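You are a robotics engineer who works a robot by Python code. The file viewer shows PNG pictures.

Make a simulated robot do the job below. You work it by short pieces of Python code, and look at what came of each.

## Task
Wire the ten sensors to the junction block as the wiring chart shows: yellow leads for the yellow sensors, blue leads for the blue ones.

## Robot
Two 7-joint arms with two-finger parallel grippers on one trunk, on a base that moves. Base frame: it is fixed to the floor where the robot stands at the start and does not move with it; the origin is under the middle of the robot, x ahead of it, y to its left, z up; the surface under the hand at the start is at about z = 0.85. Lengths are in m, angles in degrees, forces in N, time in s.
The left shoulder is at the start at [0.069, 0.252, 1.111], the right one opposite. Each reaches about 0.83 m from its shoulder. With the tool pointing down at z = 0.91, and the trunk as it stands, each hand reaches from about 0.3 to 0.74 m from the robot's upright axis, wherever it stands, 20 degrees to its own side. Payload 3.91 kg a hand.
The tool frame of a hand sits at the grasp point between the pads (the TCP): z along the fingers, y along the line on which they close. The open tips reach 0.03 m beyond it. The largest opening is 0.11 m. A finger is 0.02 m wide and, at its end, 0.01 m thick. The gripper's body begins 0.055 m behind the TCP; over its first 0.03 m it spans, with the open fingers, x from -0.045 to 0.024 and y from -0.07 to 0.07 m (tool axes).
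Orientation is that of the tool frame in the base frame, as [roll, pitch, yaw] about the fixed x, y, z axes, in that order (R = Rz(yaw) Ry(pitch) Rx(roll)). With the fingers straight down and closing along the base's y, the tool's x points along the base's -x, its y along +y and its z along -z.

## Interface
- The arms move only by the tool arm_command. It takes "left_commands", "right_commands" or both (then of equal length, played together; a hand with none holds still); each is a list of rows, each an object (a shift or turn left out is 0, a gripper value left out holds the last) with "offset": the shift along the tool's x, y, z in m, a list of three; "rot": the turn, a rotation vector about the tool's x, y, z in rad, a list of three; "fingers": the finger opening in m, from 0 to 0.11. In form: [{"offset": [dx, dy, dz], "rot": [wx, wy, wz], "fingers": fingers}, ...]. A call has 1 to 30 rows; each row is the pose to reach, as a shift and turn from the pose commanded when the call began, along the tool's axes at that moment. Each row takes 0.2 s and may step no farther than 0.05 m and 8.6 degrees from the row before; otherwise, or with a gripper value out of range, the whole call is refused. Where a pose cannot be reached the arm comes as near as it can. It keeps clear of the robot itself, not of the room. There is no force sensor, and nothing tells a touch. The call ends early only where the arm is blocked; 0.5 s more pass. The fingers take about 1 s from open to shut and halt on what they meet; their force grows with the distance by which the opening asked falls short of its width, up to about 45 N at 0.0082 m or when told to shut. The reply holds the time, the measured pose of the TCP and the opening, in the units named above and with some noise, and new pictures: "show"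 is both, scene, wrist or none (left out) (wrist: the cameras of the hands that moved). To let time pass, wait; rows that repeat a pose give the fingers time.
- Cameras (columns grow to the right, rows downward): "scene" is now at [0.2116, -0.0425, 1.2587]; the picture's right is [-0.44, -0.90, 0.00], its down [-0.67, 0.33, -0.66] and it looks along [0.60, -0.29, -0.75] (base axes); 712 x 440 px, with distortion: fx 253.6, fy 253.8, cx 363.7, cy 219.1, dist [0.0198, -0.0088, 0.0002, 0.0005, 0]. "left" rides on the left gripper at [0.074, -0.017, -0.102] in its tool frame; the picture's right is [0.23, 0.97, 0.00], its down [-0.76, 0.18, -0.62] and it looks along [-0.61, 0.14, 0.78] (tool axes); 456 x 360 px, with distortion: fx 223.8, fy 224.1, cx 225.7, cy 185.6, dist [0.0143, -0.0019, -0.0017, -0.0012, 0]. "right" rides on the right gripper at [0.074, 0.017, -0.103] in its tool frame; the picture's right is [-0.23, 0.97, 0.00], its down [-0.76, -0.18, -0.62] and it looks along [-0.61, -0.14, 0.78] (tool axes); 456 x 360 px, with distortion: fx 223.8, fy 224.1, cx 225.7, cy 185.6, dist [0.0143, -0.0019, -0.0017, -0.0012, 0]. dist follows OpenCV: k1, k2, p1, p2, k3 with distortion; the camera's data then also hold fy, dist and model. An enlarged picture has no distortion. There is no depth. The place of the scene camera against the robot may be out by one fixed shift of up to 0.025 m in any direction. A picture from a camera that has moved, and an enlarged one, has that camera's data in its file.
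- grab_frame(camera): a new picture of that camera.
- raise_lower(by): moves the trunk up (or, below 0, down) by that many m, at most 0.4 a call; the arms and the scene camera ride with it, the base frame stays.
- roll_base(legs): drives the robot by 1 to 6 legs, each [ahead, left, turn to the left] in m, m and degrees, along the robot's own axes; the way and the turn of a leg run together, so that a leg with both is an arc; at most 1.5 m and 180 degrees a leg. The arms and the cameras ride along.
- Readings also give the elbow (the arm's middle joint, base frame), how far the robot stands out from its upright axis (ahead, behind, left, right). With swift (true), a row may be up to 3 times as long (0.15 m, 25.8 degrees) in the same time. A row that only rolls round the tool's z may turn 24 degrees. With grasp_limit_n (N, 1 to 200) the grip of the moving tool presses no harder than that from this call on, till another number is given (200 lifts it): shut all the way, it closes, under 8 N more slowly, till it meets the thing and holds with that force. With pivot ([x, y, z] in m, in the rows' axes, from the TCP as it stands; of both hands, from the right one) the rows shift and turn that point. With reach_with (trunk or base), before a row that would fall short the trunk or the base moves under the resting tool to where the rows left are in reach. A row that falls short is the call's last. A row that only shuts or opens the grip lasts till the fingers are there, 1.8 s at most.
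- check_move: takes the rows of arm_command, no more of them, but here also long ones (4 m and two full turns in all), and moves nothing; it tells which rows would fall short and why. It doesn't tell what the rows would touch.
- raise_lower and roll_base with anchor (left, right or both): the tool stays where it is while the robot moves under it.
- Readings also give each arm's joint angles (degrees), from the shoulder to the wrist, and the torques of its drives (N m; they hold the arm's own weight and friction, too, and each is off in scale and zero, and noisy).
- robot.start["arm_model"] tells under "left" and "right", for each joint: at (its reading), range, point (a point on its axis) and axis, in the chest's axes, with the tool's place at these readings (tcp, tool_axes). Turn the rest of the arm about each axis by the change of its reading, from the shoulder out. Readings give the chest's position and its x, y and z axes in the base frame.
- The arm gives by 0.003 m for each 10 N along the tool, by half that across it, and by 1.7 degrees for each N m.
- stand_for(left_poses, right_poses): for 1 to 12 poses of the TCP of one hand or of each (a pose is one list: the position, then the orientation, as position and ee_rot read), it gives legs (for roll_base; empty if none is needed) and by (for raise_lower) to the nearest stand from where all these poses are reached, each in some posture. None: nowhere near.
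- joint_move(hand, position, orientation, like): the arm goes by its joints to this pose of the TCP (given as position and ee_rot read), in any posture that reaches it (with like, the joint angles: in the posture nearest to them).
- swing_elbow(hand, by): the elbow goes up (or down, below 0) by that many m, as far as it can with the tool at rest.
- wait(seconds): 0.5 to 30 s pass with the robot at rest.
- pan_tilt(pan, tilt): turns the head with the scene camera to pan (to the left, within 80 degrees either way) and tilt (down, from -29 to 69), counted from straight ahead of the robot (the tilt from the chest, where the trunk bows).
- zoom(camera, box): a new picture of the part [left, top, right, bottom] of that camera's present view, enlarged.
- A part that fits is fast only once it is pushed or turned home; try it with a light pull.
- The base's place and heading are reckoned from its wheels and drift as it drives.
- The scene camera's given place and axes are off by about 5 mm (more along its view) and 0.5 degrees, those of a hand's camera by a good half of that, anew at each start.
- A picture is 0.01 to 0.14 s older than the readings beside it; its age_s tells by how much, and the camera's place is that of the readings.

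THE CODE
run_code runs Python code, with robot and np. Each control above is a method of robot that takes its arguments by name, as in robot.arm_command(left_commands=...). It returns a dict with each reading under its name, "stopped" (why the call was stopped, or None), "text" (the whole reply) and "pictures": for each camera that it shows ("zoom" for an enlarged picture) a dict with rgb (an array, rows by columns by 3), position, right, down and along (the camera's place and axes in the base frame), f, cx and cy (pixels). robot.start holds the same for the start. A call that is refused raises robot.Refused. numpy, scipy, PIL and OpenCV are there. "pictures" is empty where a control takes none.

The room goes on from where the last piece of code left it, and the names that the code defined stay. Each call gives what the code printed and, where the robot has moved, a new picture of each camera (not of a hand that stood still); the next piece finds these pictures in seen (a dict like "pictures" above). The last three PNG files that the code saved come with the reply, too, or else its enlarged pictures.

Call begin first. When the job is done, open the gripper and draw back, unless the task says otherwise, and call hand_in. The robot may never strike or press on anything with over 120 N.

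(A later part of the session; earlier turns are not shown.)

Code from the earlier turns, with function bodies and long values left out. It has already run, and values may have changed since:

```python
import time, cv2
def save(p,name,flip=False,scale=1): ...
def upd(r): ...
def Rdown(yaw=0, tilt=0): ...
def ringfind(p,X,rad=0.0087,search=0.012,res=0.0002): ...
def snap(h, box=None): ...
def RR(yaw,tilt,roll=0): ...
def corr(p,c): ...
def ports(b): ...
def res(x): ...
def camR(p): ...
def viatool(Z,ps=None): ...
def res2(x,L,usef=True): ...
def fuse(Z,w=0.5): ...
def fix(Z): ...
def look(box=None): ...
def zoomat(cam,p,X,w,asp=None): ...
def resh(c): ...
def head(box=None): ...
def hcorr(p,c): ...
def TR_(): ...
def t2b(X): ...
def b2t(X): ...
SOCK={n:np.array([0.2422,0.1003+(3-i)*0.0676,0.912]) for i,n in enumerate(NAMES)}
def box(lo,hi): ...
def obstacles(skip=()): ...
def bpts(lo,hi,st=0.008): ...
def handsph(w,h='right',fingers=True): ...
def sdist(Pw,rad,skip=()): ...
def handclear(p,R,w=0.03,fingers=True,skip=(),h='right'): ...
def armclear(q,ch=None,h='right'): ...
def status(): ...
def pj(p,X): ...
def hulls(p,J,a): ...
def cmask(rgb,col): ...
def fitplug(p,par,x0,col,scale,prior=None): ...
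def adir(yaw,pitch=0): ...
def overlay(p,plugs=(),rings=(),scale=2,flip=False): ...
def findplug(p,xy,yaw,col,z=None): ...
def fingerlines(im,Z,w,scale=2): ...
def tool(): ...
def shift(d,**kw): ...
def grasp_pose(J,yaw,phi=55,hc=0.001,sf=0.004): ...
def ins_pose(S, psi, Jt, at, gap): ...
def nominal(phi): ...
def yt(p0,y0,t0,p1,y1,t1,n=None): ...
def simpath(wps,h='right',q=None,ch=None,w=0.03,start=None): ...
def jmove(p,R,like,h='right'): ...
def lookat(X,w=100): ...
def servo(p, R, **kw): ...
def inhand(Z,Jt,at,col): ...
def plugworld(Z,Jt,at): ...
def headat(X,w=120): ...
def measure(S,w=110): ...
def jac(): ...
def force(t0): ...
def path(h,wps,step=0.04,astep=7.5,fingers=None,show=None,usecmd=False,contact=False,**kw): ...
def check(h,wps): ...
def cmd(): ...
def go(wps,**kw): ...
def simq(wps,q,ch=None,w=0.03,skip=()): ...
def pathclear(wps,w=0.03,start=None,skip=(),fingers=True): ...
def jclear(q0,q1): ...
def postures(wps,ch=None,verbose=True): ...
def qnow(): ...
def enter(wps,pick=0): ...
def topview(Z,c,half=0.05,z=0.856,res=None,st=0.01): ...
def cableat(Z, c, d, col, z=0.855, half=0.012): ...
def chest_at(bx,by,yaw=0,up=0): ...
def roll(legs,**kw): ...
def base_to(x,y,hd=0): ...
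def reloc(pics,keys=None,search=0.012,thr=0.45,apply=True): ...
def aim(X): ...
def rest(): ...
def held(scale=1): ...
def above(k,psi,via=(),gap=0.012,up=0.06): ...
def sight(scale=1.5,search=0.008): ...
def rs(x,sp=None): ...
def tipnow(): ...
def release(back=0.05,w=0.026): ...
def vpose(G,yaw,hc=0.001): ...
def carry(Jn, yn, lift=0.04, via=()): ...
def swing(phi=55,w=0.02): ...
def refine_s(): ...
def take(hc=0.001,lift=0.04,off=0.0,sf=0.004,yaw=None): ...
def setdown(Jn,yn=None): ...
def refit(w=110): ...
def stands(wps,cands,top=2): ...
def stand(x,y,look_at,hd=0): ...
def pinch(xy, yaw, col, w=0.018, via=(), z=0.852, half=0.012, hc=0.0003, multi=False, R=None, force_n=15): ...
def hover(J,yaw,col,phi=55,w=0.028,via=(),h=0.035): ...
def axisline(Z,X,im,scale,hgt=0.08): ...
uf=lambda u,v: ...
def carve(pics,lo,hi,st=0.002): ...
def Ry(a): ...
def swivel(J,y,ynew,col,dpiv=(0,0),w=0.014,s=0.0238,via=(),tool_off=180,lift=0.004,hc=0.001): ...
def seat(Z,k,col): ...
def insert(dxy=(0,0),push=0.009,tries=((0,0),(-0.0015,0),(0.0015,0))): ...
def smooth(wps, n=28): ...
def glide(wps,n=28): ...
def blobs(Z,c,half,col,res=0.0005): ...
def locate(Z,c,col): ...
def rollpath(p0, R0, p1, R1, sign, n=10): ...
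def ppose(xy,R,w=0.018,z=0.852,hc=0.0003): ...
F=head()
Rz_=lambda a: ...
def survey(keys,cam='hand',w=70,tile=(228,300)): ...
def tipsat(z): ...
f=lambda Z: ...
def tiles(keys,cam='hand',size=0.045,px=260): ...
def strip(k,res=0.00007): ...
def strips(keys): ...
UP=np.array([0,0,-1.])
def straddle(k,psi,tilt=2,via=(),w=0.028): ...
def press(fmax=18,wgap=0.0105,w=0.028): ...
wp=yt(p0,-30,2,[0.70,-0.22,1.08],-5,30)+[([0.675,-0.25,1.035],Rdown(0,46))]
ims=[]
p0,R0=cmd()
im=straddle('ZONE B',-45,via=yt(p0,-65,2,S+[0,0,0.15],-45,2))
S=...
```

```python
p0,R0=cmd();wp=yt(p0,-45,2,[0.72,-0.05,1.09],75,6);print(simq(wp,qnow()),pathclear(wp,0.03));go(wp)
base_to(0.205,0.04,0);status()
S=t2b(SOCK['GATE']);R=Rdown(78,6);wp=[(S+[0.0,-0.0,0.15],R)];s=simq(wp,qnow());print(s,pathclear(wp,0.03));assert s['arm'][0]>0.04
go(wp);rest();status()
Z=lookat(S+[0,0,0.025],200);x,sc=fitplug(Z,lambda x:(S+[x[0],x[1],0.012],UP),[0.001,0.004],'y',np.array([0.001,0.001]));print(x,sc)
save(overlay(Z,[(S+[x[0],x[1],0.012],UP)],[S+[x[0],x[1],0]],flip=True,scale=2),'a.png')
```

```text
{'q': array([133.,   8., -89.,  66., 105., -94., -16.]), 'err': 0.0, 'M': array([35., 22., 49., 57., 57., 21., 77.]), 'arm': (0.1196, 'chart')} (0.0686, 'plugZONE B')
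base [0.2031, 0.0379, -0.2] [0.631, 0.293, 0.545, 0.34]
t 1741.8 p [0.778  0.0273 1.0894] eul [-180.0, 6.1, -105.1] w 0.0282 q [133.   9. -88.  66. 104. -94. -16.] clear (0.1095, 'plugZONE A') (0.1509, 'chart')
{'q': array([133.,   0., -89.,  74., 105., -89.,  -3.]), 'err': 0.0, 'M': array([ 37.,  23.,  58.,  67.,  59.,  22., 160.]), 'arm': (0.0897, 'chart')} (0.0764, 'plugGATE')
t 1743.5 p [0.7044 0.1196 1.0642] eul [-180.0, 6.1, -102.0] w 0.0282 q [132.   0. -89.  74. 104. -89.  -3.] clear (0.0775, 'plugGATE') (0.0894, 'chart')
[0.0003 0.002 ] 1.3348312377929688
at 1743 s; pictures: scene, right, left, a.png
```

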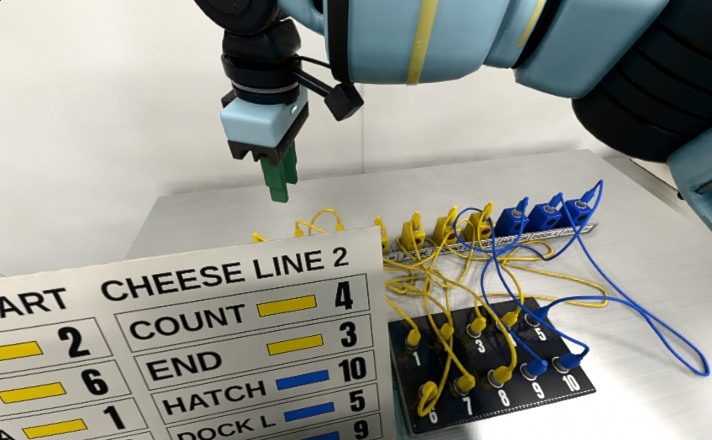

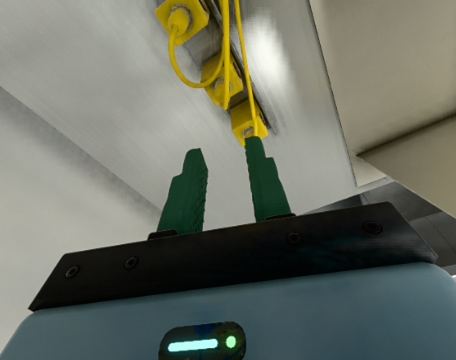

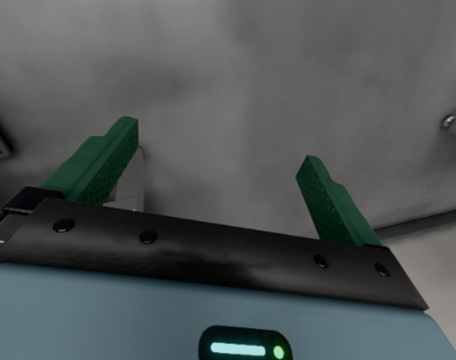

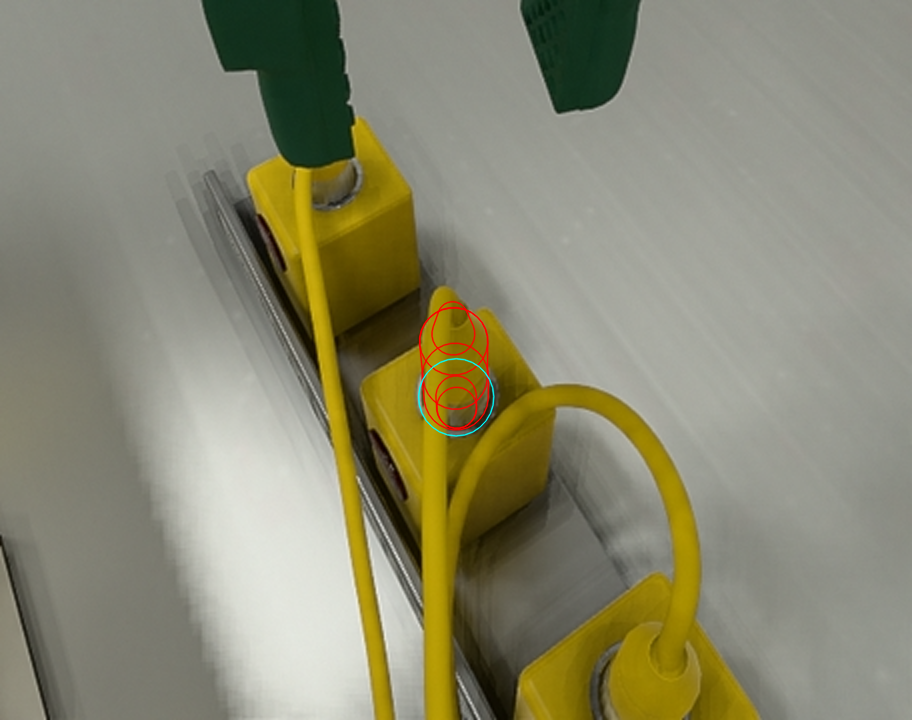

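```python
im=straddle('GATE',78,tilt=6,w=0.024);save(im,'a.png')
```

```text
{'q': array([125.,   2., -94.,  79.,  98., -82.,  -1.]), 'err': 0.0, 'M': array([ 38.,  24.,  53.,  65.,  60.,  27., 169.]), 'arm': (0.0447, 'chart')} (0.019, 'plugGATE')
offset [0.8 3. ] 1.1
t 1747.1 p [0.7046 0.1206 0.9809] eul [180.0, 6.0, -101.8] w 0.0234 q [125.   1. -92.  78.  98. -83.  -1.] clear (0.003, 'plugGATE') (0.0472, 'chart')
at 1747 s; pictures: scene, right, a.png
```

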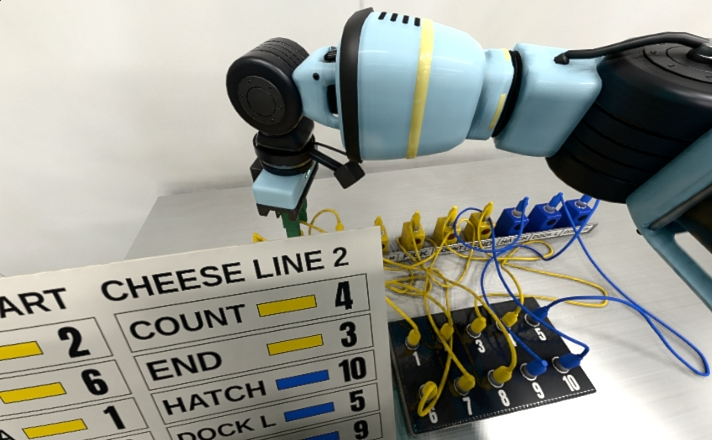

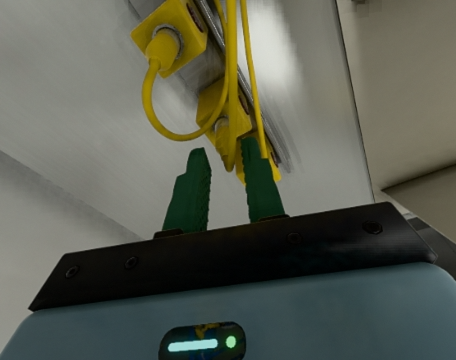

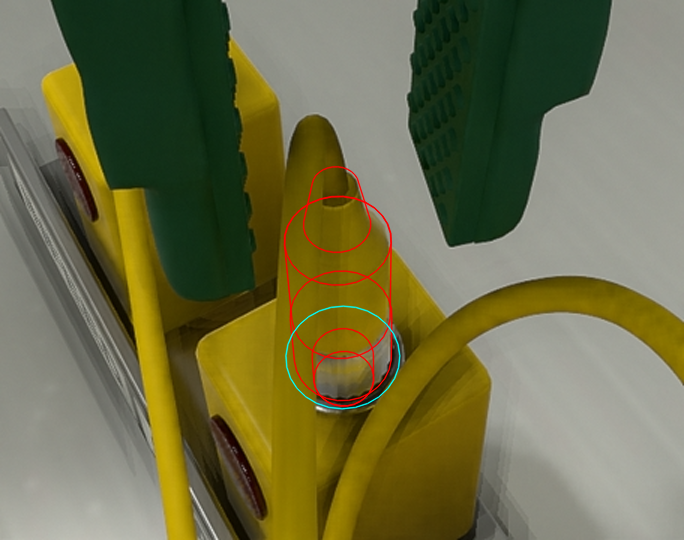

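```python
press(w=0.024);status()
p0,R0=cmd();wp=[([0.74,0.03,1.09],Rdown(70,20))];print(simq(wp,qnow()),pathclear(wp,0.03));go(wp)
base_to(0.145,-0.04,0);p0,R0=cmd();status()
wp=[([0.69,-0.04,1.06],Rdown(55,36)),([0.685,-0.035,1.035],Rdown(50,44))];s=simq(wp,qnow());c=pathclear(wp,0.05);print(s,c)
assert s['arm'][0]>0.04 and c[0]>0.03
go(wp,fingers=0.05);rest();save(strips(['INFEED','GATE','ZONE A','ZONE B']),'a.png')
wp=[([0.68,-0.07,1.05],Rdown(35,46)),([0.665,-0.14,1.03],Rdown(14,47))];print(simq(wp,qnow()),pathclear(wp,0.05));go(wp);rest()
save(strips(['ZONE B','PICK','COUNT','END','HATCH']),'b.png')
```

```text
[(6, np.float64(32.6), [-0.0, -0.2, -0.4]), (8, np.float64(31.5), [0.6, -0.4, 2.1]), (10, np.float64(31.4), [0.2, -1.0, 4.5]), (12, np.float64(30.7), [-0.3, -2.2, 8.6]), (14, np.float64(30.4), [0.1, -3.7, 12.5]), (16, np.float64(30.2), [-0.2, -2.7, 16.4]), (18, np.float64(30.2), [-1.2, -6.1, 20.6])] 0.0107
t 1759.4 p [0.7048 0.1186 1.0515] eul [-180.0, 6.0, -101.9] w 0.0237 q [130.   1. -88.  75. 102. -90.  -3.] clear (0.0648, 'plugGATE') (0.0826, 'chart')
{'q': array([129.,  20., -83.,  88., 101., -82.,  -0.]), 'err': 0.0, 'M': array([ 40.,  31.,  61.,  56.,  62.,  28., 171.]), 'arm': (0.1021, 'chart')} (0.0715, 'plugGATE')
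base [0.1491, -0.0415, 0.0] [0.588, 0.294, 0.545, 0.405]
t 1762.3 p [ 0.6817 -0.0473  1.0911] eul [179.9, 19.8, -110.0] w 0.0237 q [131.  20. -84.  88. 102. -81.  -1.] clear (0.0765, 'chart') (0.1662, 'chart')
{'q': array([121.,  30., -87., 109.,  70., -56.,  37.]), 'err': 0.0, 'M': array([ 41.,  46.,  60.,  35.,  66.,  40., 135.]), 'arm': (0.1081, 'chart')} (0.0534, 'plugZONE B')
{'q': array([122.,  39., -89., 127.,  49., -79.,  78.]), 'err': 0.0, 'M': array([46., 55., 58., 17., 99., 36., 94.]), 'arm': (0.1126, 'chart')} (0.0577, 'plugPICK')
at 1767 s; pictures: scene, right, left, a.png, b.png
```

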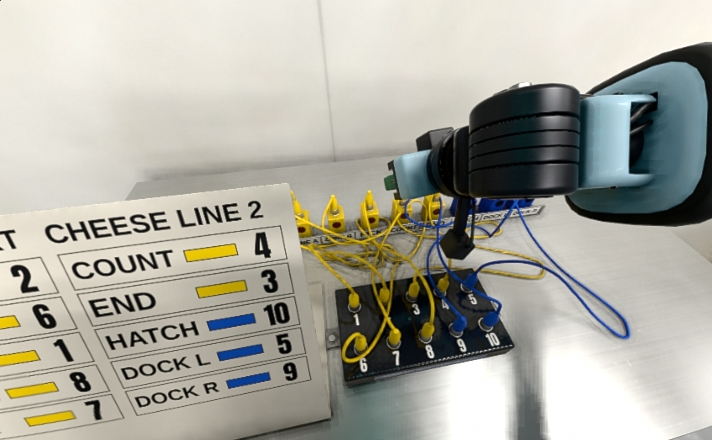

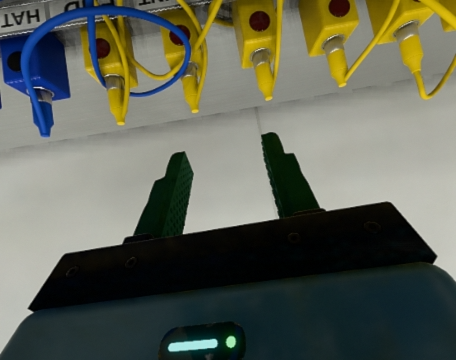

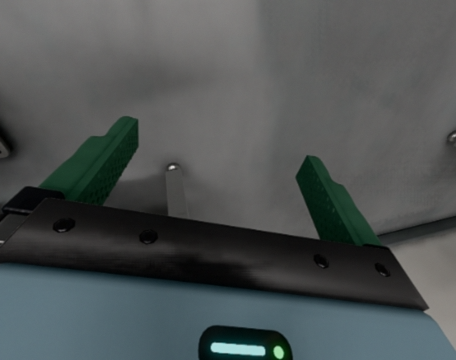

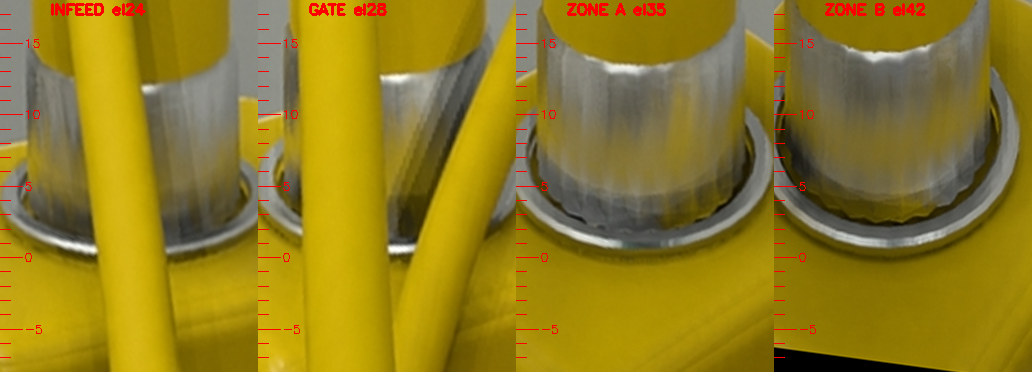

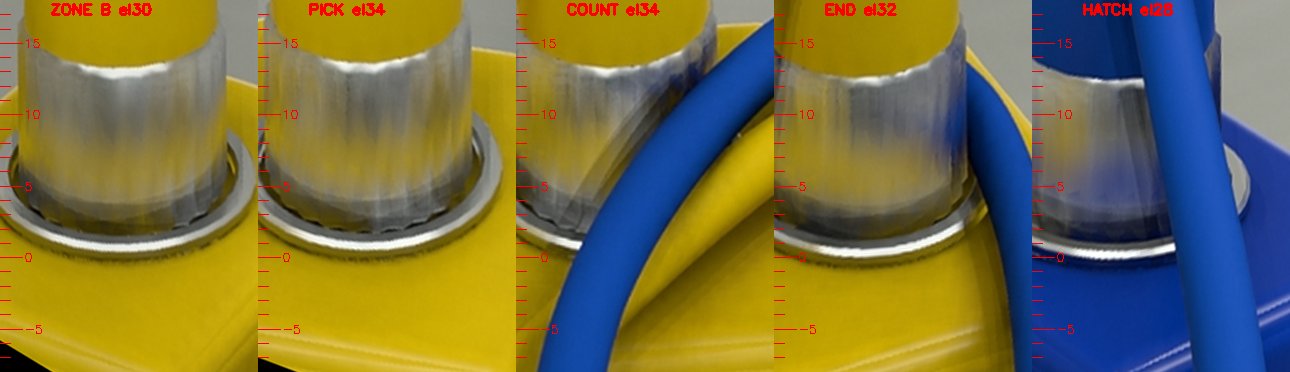

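```python
go([([0.62,-0.25,1.12],Rdown(10,45))]);base_to(-0.03,-0.12,0);status()
wp=[([0.45,-0.2,1.05],Rdown(8,43)),([0.455,-0.13,0.995],Rdown(3,44))];print(simq(wp,qnow()),pathclear(wp,0.08));go(wp,fingers=0.08);rest()
save(np.vstack([strips([1,2,3,4,5]),strips([6,7,8,9,10])]),'a.png')
wp=[([0.45,-0.17,1.01],Rdown(10,42)),([0.44,-0.175,0.995],Rdown(10,46))];print(simq(wp,qnow()),pathclear(wp,0.08));go(wp);rest()
save(np.vstack([strips([1,2,3,4,5]),strips([6,7,8,9,10])]),'b.png')
```

```text
base [-0.0267, -0.1189, -0.2] [0.505, 0.295, 0.545, 0.588]
t 1770.0 p [ 0.4427 -0.3274  1.1188] eul [179.9, 44.8, -170.1] w 0.0505 q [134.  59. -81. 135.  71. -83.  68.] clear (0.1734, 'plug10') (0.301, 'table')
{'q': array([125.,  17., -96., 121.,  51., -92., 102.]), 'err': 0.0, 'M': array([37., 40., 51.,  9., 96., 23., 70.]), 'arm': (0.1949, 'chart')} (0.0381, 'plug7')
{'q': array([124.,  28., -96., 131.,  46., -88.,  96.]), 'err': 0.0, 'M': array([ 45.,  45.,  51.,  13., 110.,  25.,  76.]), 'arm': (0.2087, 'plug10')} (0.0442, 'plug7')
at 1774 s; pictures: scene, right, left, a.png, b.png
```

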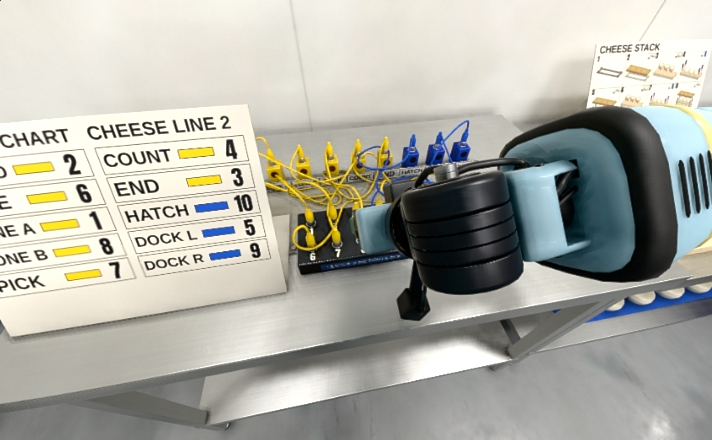

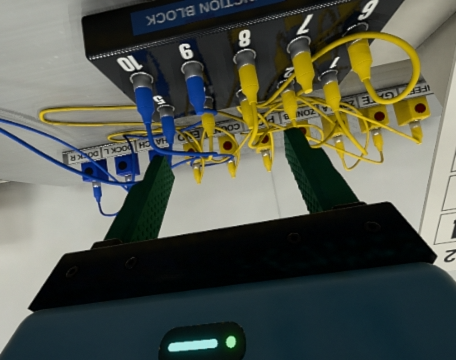

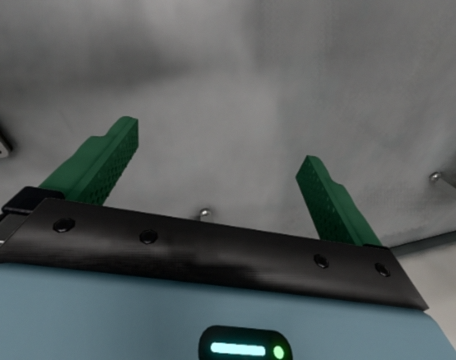

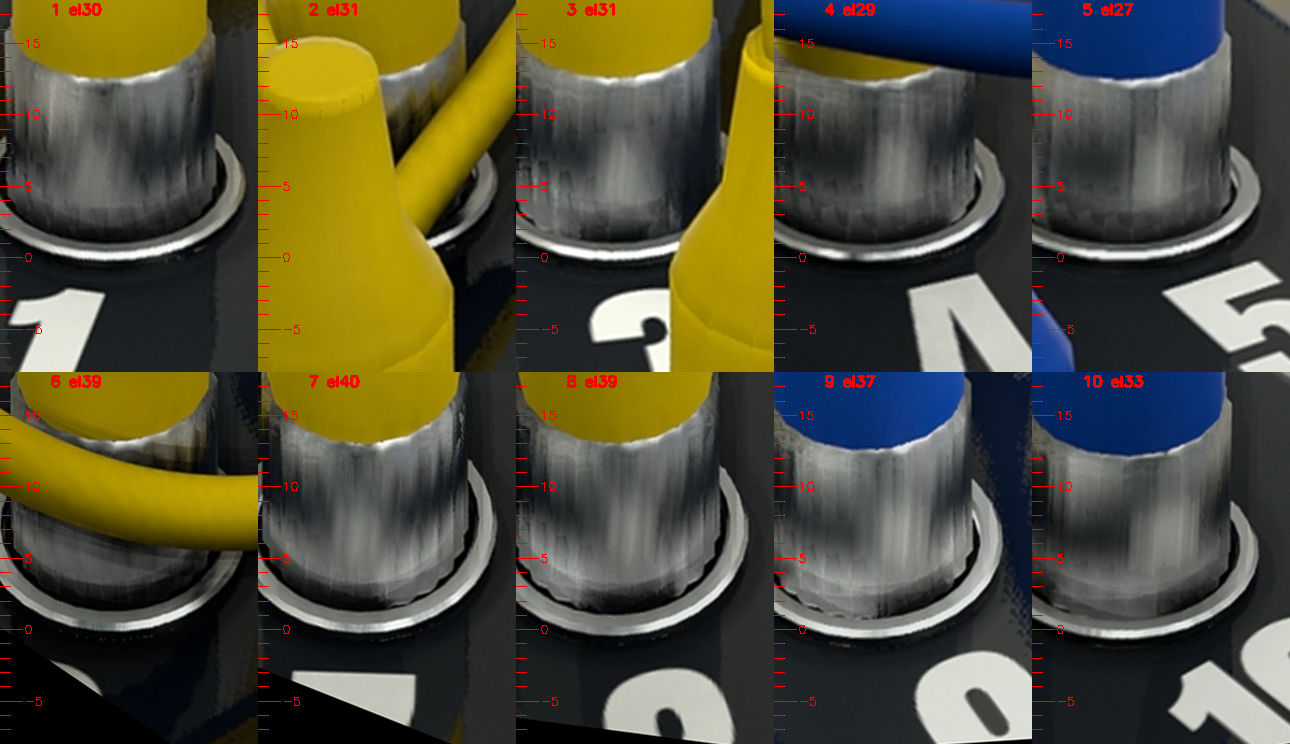

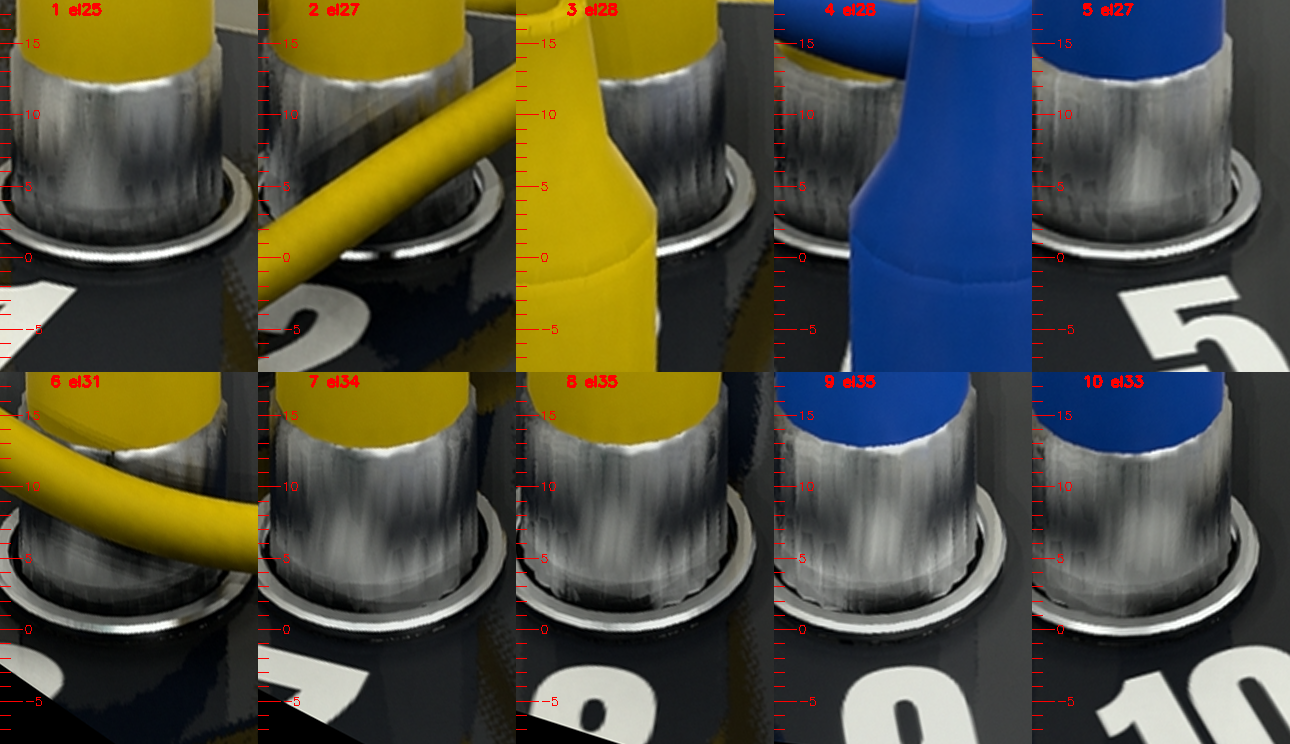

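```python
wp=[([0.48,-0.17,1.08],Rdown(15,35)),([0.6,-0.08,1.17],Rdown(25,22))];s=simq(wp,qnow());c=pathclear(wp,0.08);print(s,c);assert s['arm'][0]>0.06 and c[0]>0.06
go(wp);rest()
Z=lookat([0.64,-0.04,0.88],300);save(np.ascontiguousarray(cv2.resize(Z['rgb'][::-1,::-1],None,fx=2.4,fy=2.4,interpolation=cv2.INTER_CUBIC)),'a.png')
wp=[([0.52,-0.25,1.18],Rdown(10,40)),([0.45,-0.45,1.2],Rdown(-10,50))];print(simq(wp,qnow()),pathclear(wp,0.1));go(wp,fingers=0.1);rest()
base_to(-0.1,-0.08,0);aim([0.6,-0.15,0.9]);status()
F=head();save(F,'b.png');save(robot.start['pictures']['scene'],'c.png')
```

```text
{'q': array([137.,  -2., -82.,  51.,  90., -89.,  29.]), 'err': 0.0, 'M': array([33., 21., 56., 17., 74., 26., 84.]), 'arm': (0.2035, 'chart')} (0.0505, 'chart')
Traceback (most recent call last):
  File "code227", line 1, in <module>
    wp=[([0.48,-0.17,1.08],Rdown(15,35)),([0.6,-0.08,1.17],Rdown(25,22))];s=simq(wp,qnow());c=pathclear(wp,0.08);print(s,c);assert s['arm'][0]>0.06 and c[0]>0.06
                                                                                                                                   ^^^^^^^^^^^^^^^^^^^^^^^^^^^^^^
AssertionError
at 1774 s; pictures: none, as the robot has not moved
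```

```python
wp=[([0.48,-0.18,1.08],Rdown(15,35)),([0.6,-0.12,1.17],Rdown(25,22))];s=simq(wp,qnow());c=pathclear(wp,0.08);print(s,c);assert s['arm'][0]>0.06 and c[0]>0.04
go(wp);rest()
Z=lookat([0.64,-0.06,0.88],320);save(np.ascontiguousarray(cv2.resize(Z['rgb'][::-1,::-1],None,fx=2.4,fy=2.4,interpolation=cv2.INTER_CUBIC)),'a.png')
wp=[([0.52,-0.25,1.18],Rdown(10,40)),([0.47,-0.45,1.2],Rdown(-10,50))];print(simq(wp,qnow()),pathclear(wp,0.1));go(wp,fingers=0.1);rest()
base_to(-0.1,-0.08,0);aim([0.6,-0.15,0.9]);status()
F=head();save(F,'b.png');save(robot.start['pictures']['scene'],'c.png')
```

```text
{'q': array([137.,   6., -82.,  59.,  91., -89.,  30.]), 'err': 0.0, 'M': array([33., 29., 56., 17., 73., 26., 84.]), 'arm': (0.2231, 'chart')} (0.0576, 'plug10')
{'q': array([140.,  67., -77., 124.,  71., -93.,  63.]), 'err': 0.0, 'M': array([ 29.,  38.,  66.,  20.,  77.,  22., 107.]), 'arm': (0.2506, 'chart')} (0.0889, 'chart')
base [-0.1021, -0.0789, -0.2] [0.537, 0.294, 0.545, 0.616]
t 1782.4 p [ 0.397  -0.4104  1.2015] eul [-179.9, 49.9, 170.3] w 0.0995 q [141.  67. -78. 124.  71. -92.  63.] clear (0.2785, 'plug10') (0.3672, 'table')
at 1782 s; pictures: scene, right, left, a.png, b.png, c.png
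```

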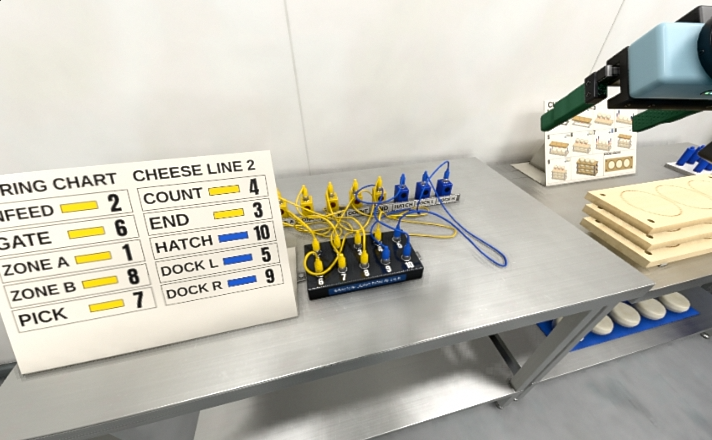

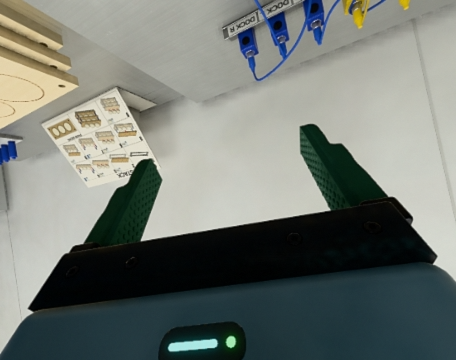

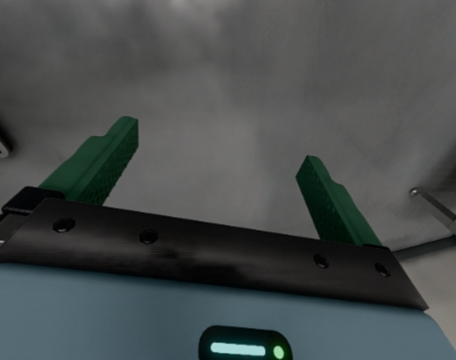

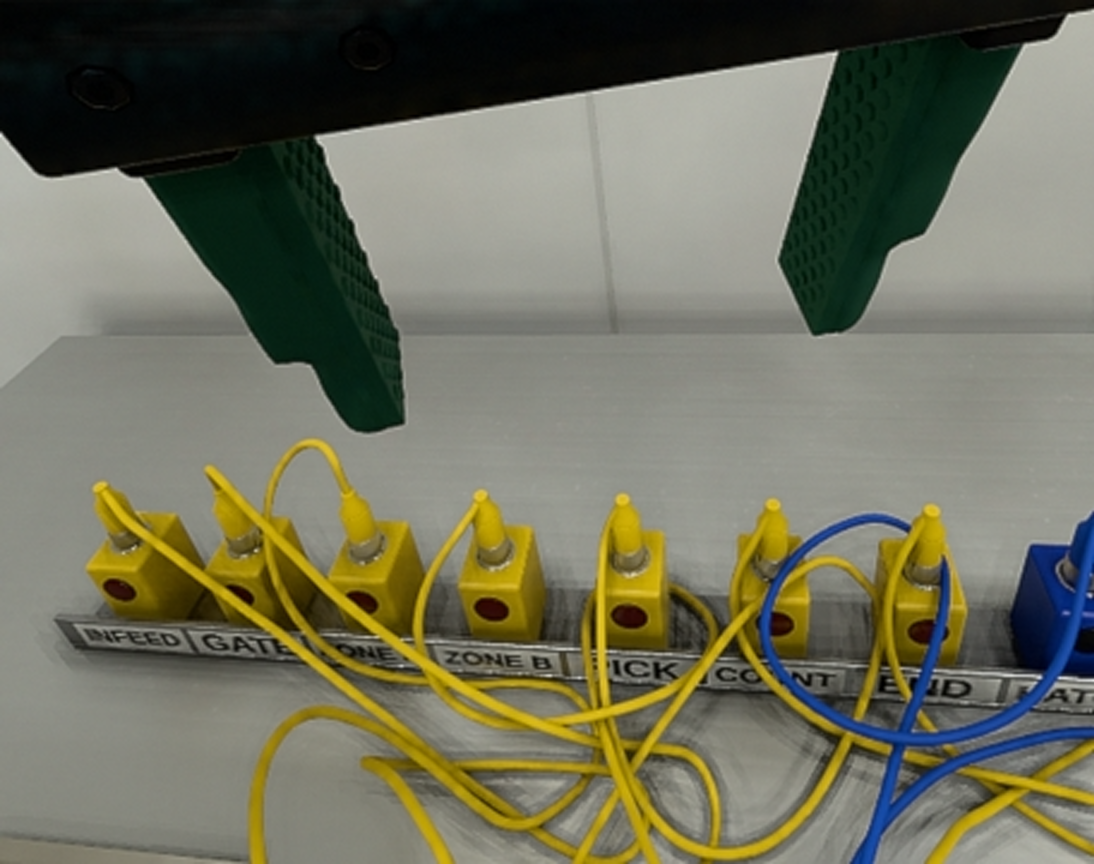

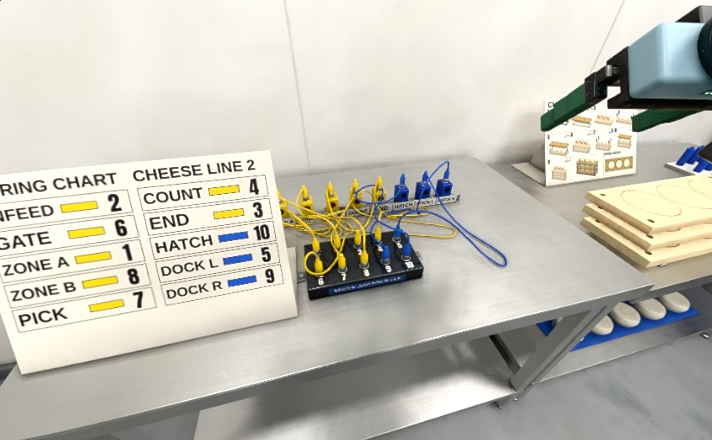

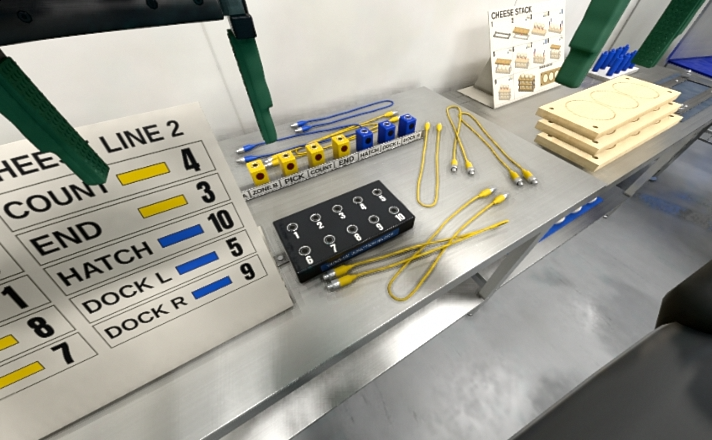

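```python
upd(robot.wait(seconds=5));save(headat([0.62,-0.16,0.9],250),'a.png');status()
```

```text
t 1787.4 p [ 0.397  -0.4105  1.2015] eul [-179.9, 49.9, 170.3] w 0.0995 q [141.  67. -78. 124.  71. -92.  63.] clear (0.2785, 'plug10') (0.3672, 'table')
at 1787 s; pictures: scene, a.png
```

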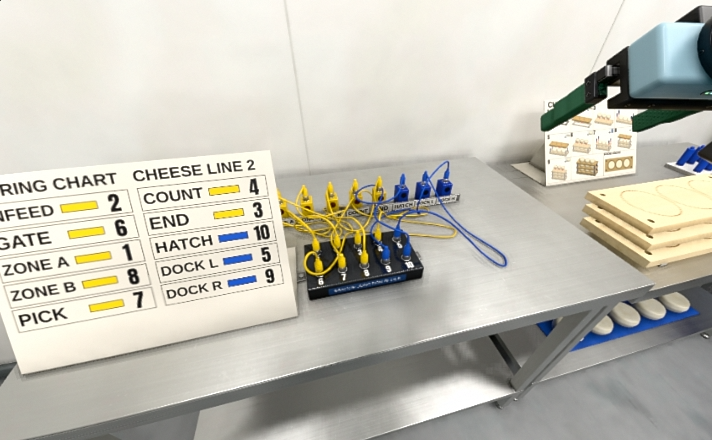

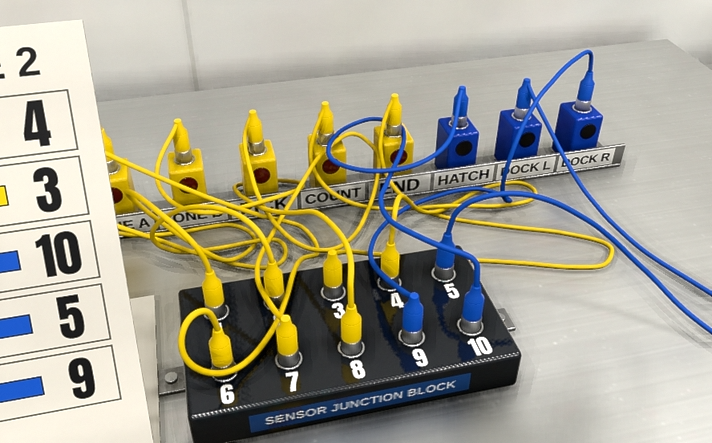

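Request:
hand_in()

```text
Handed in.
```

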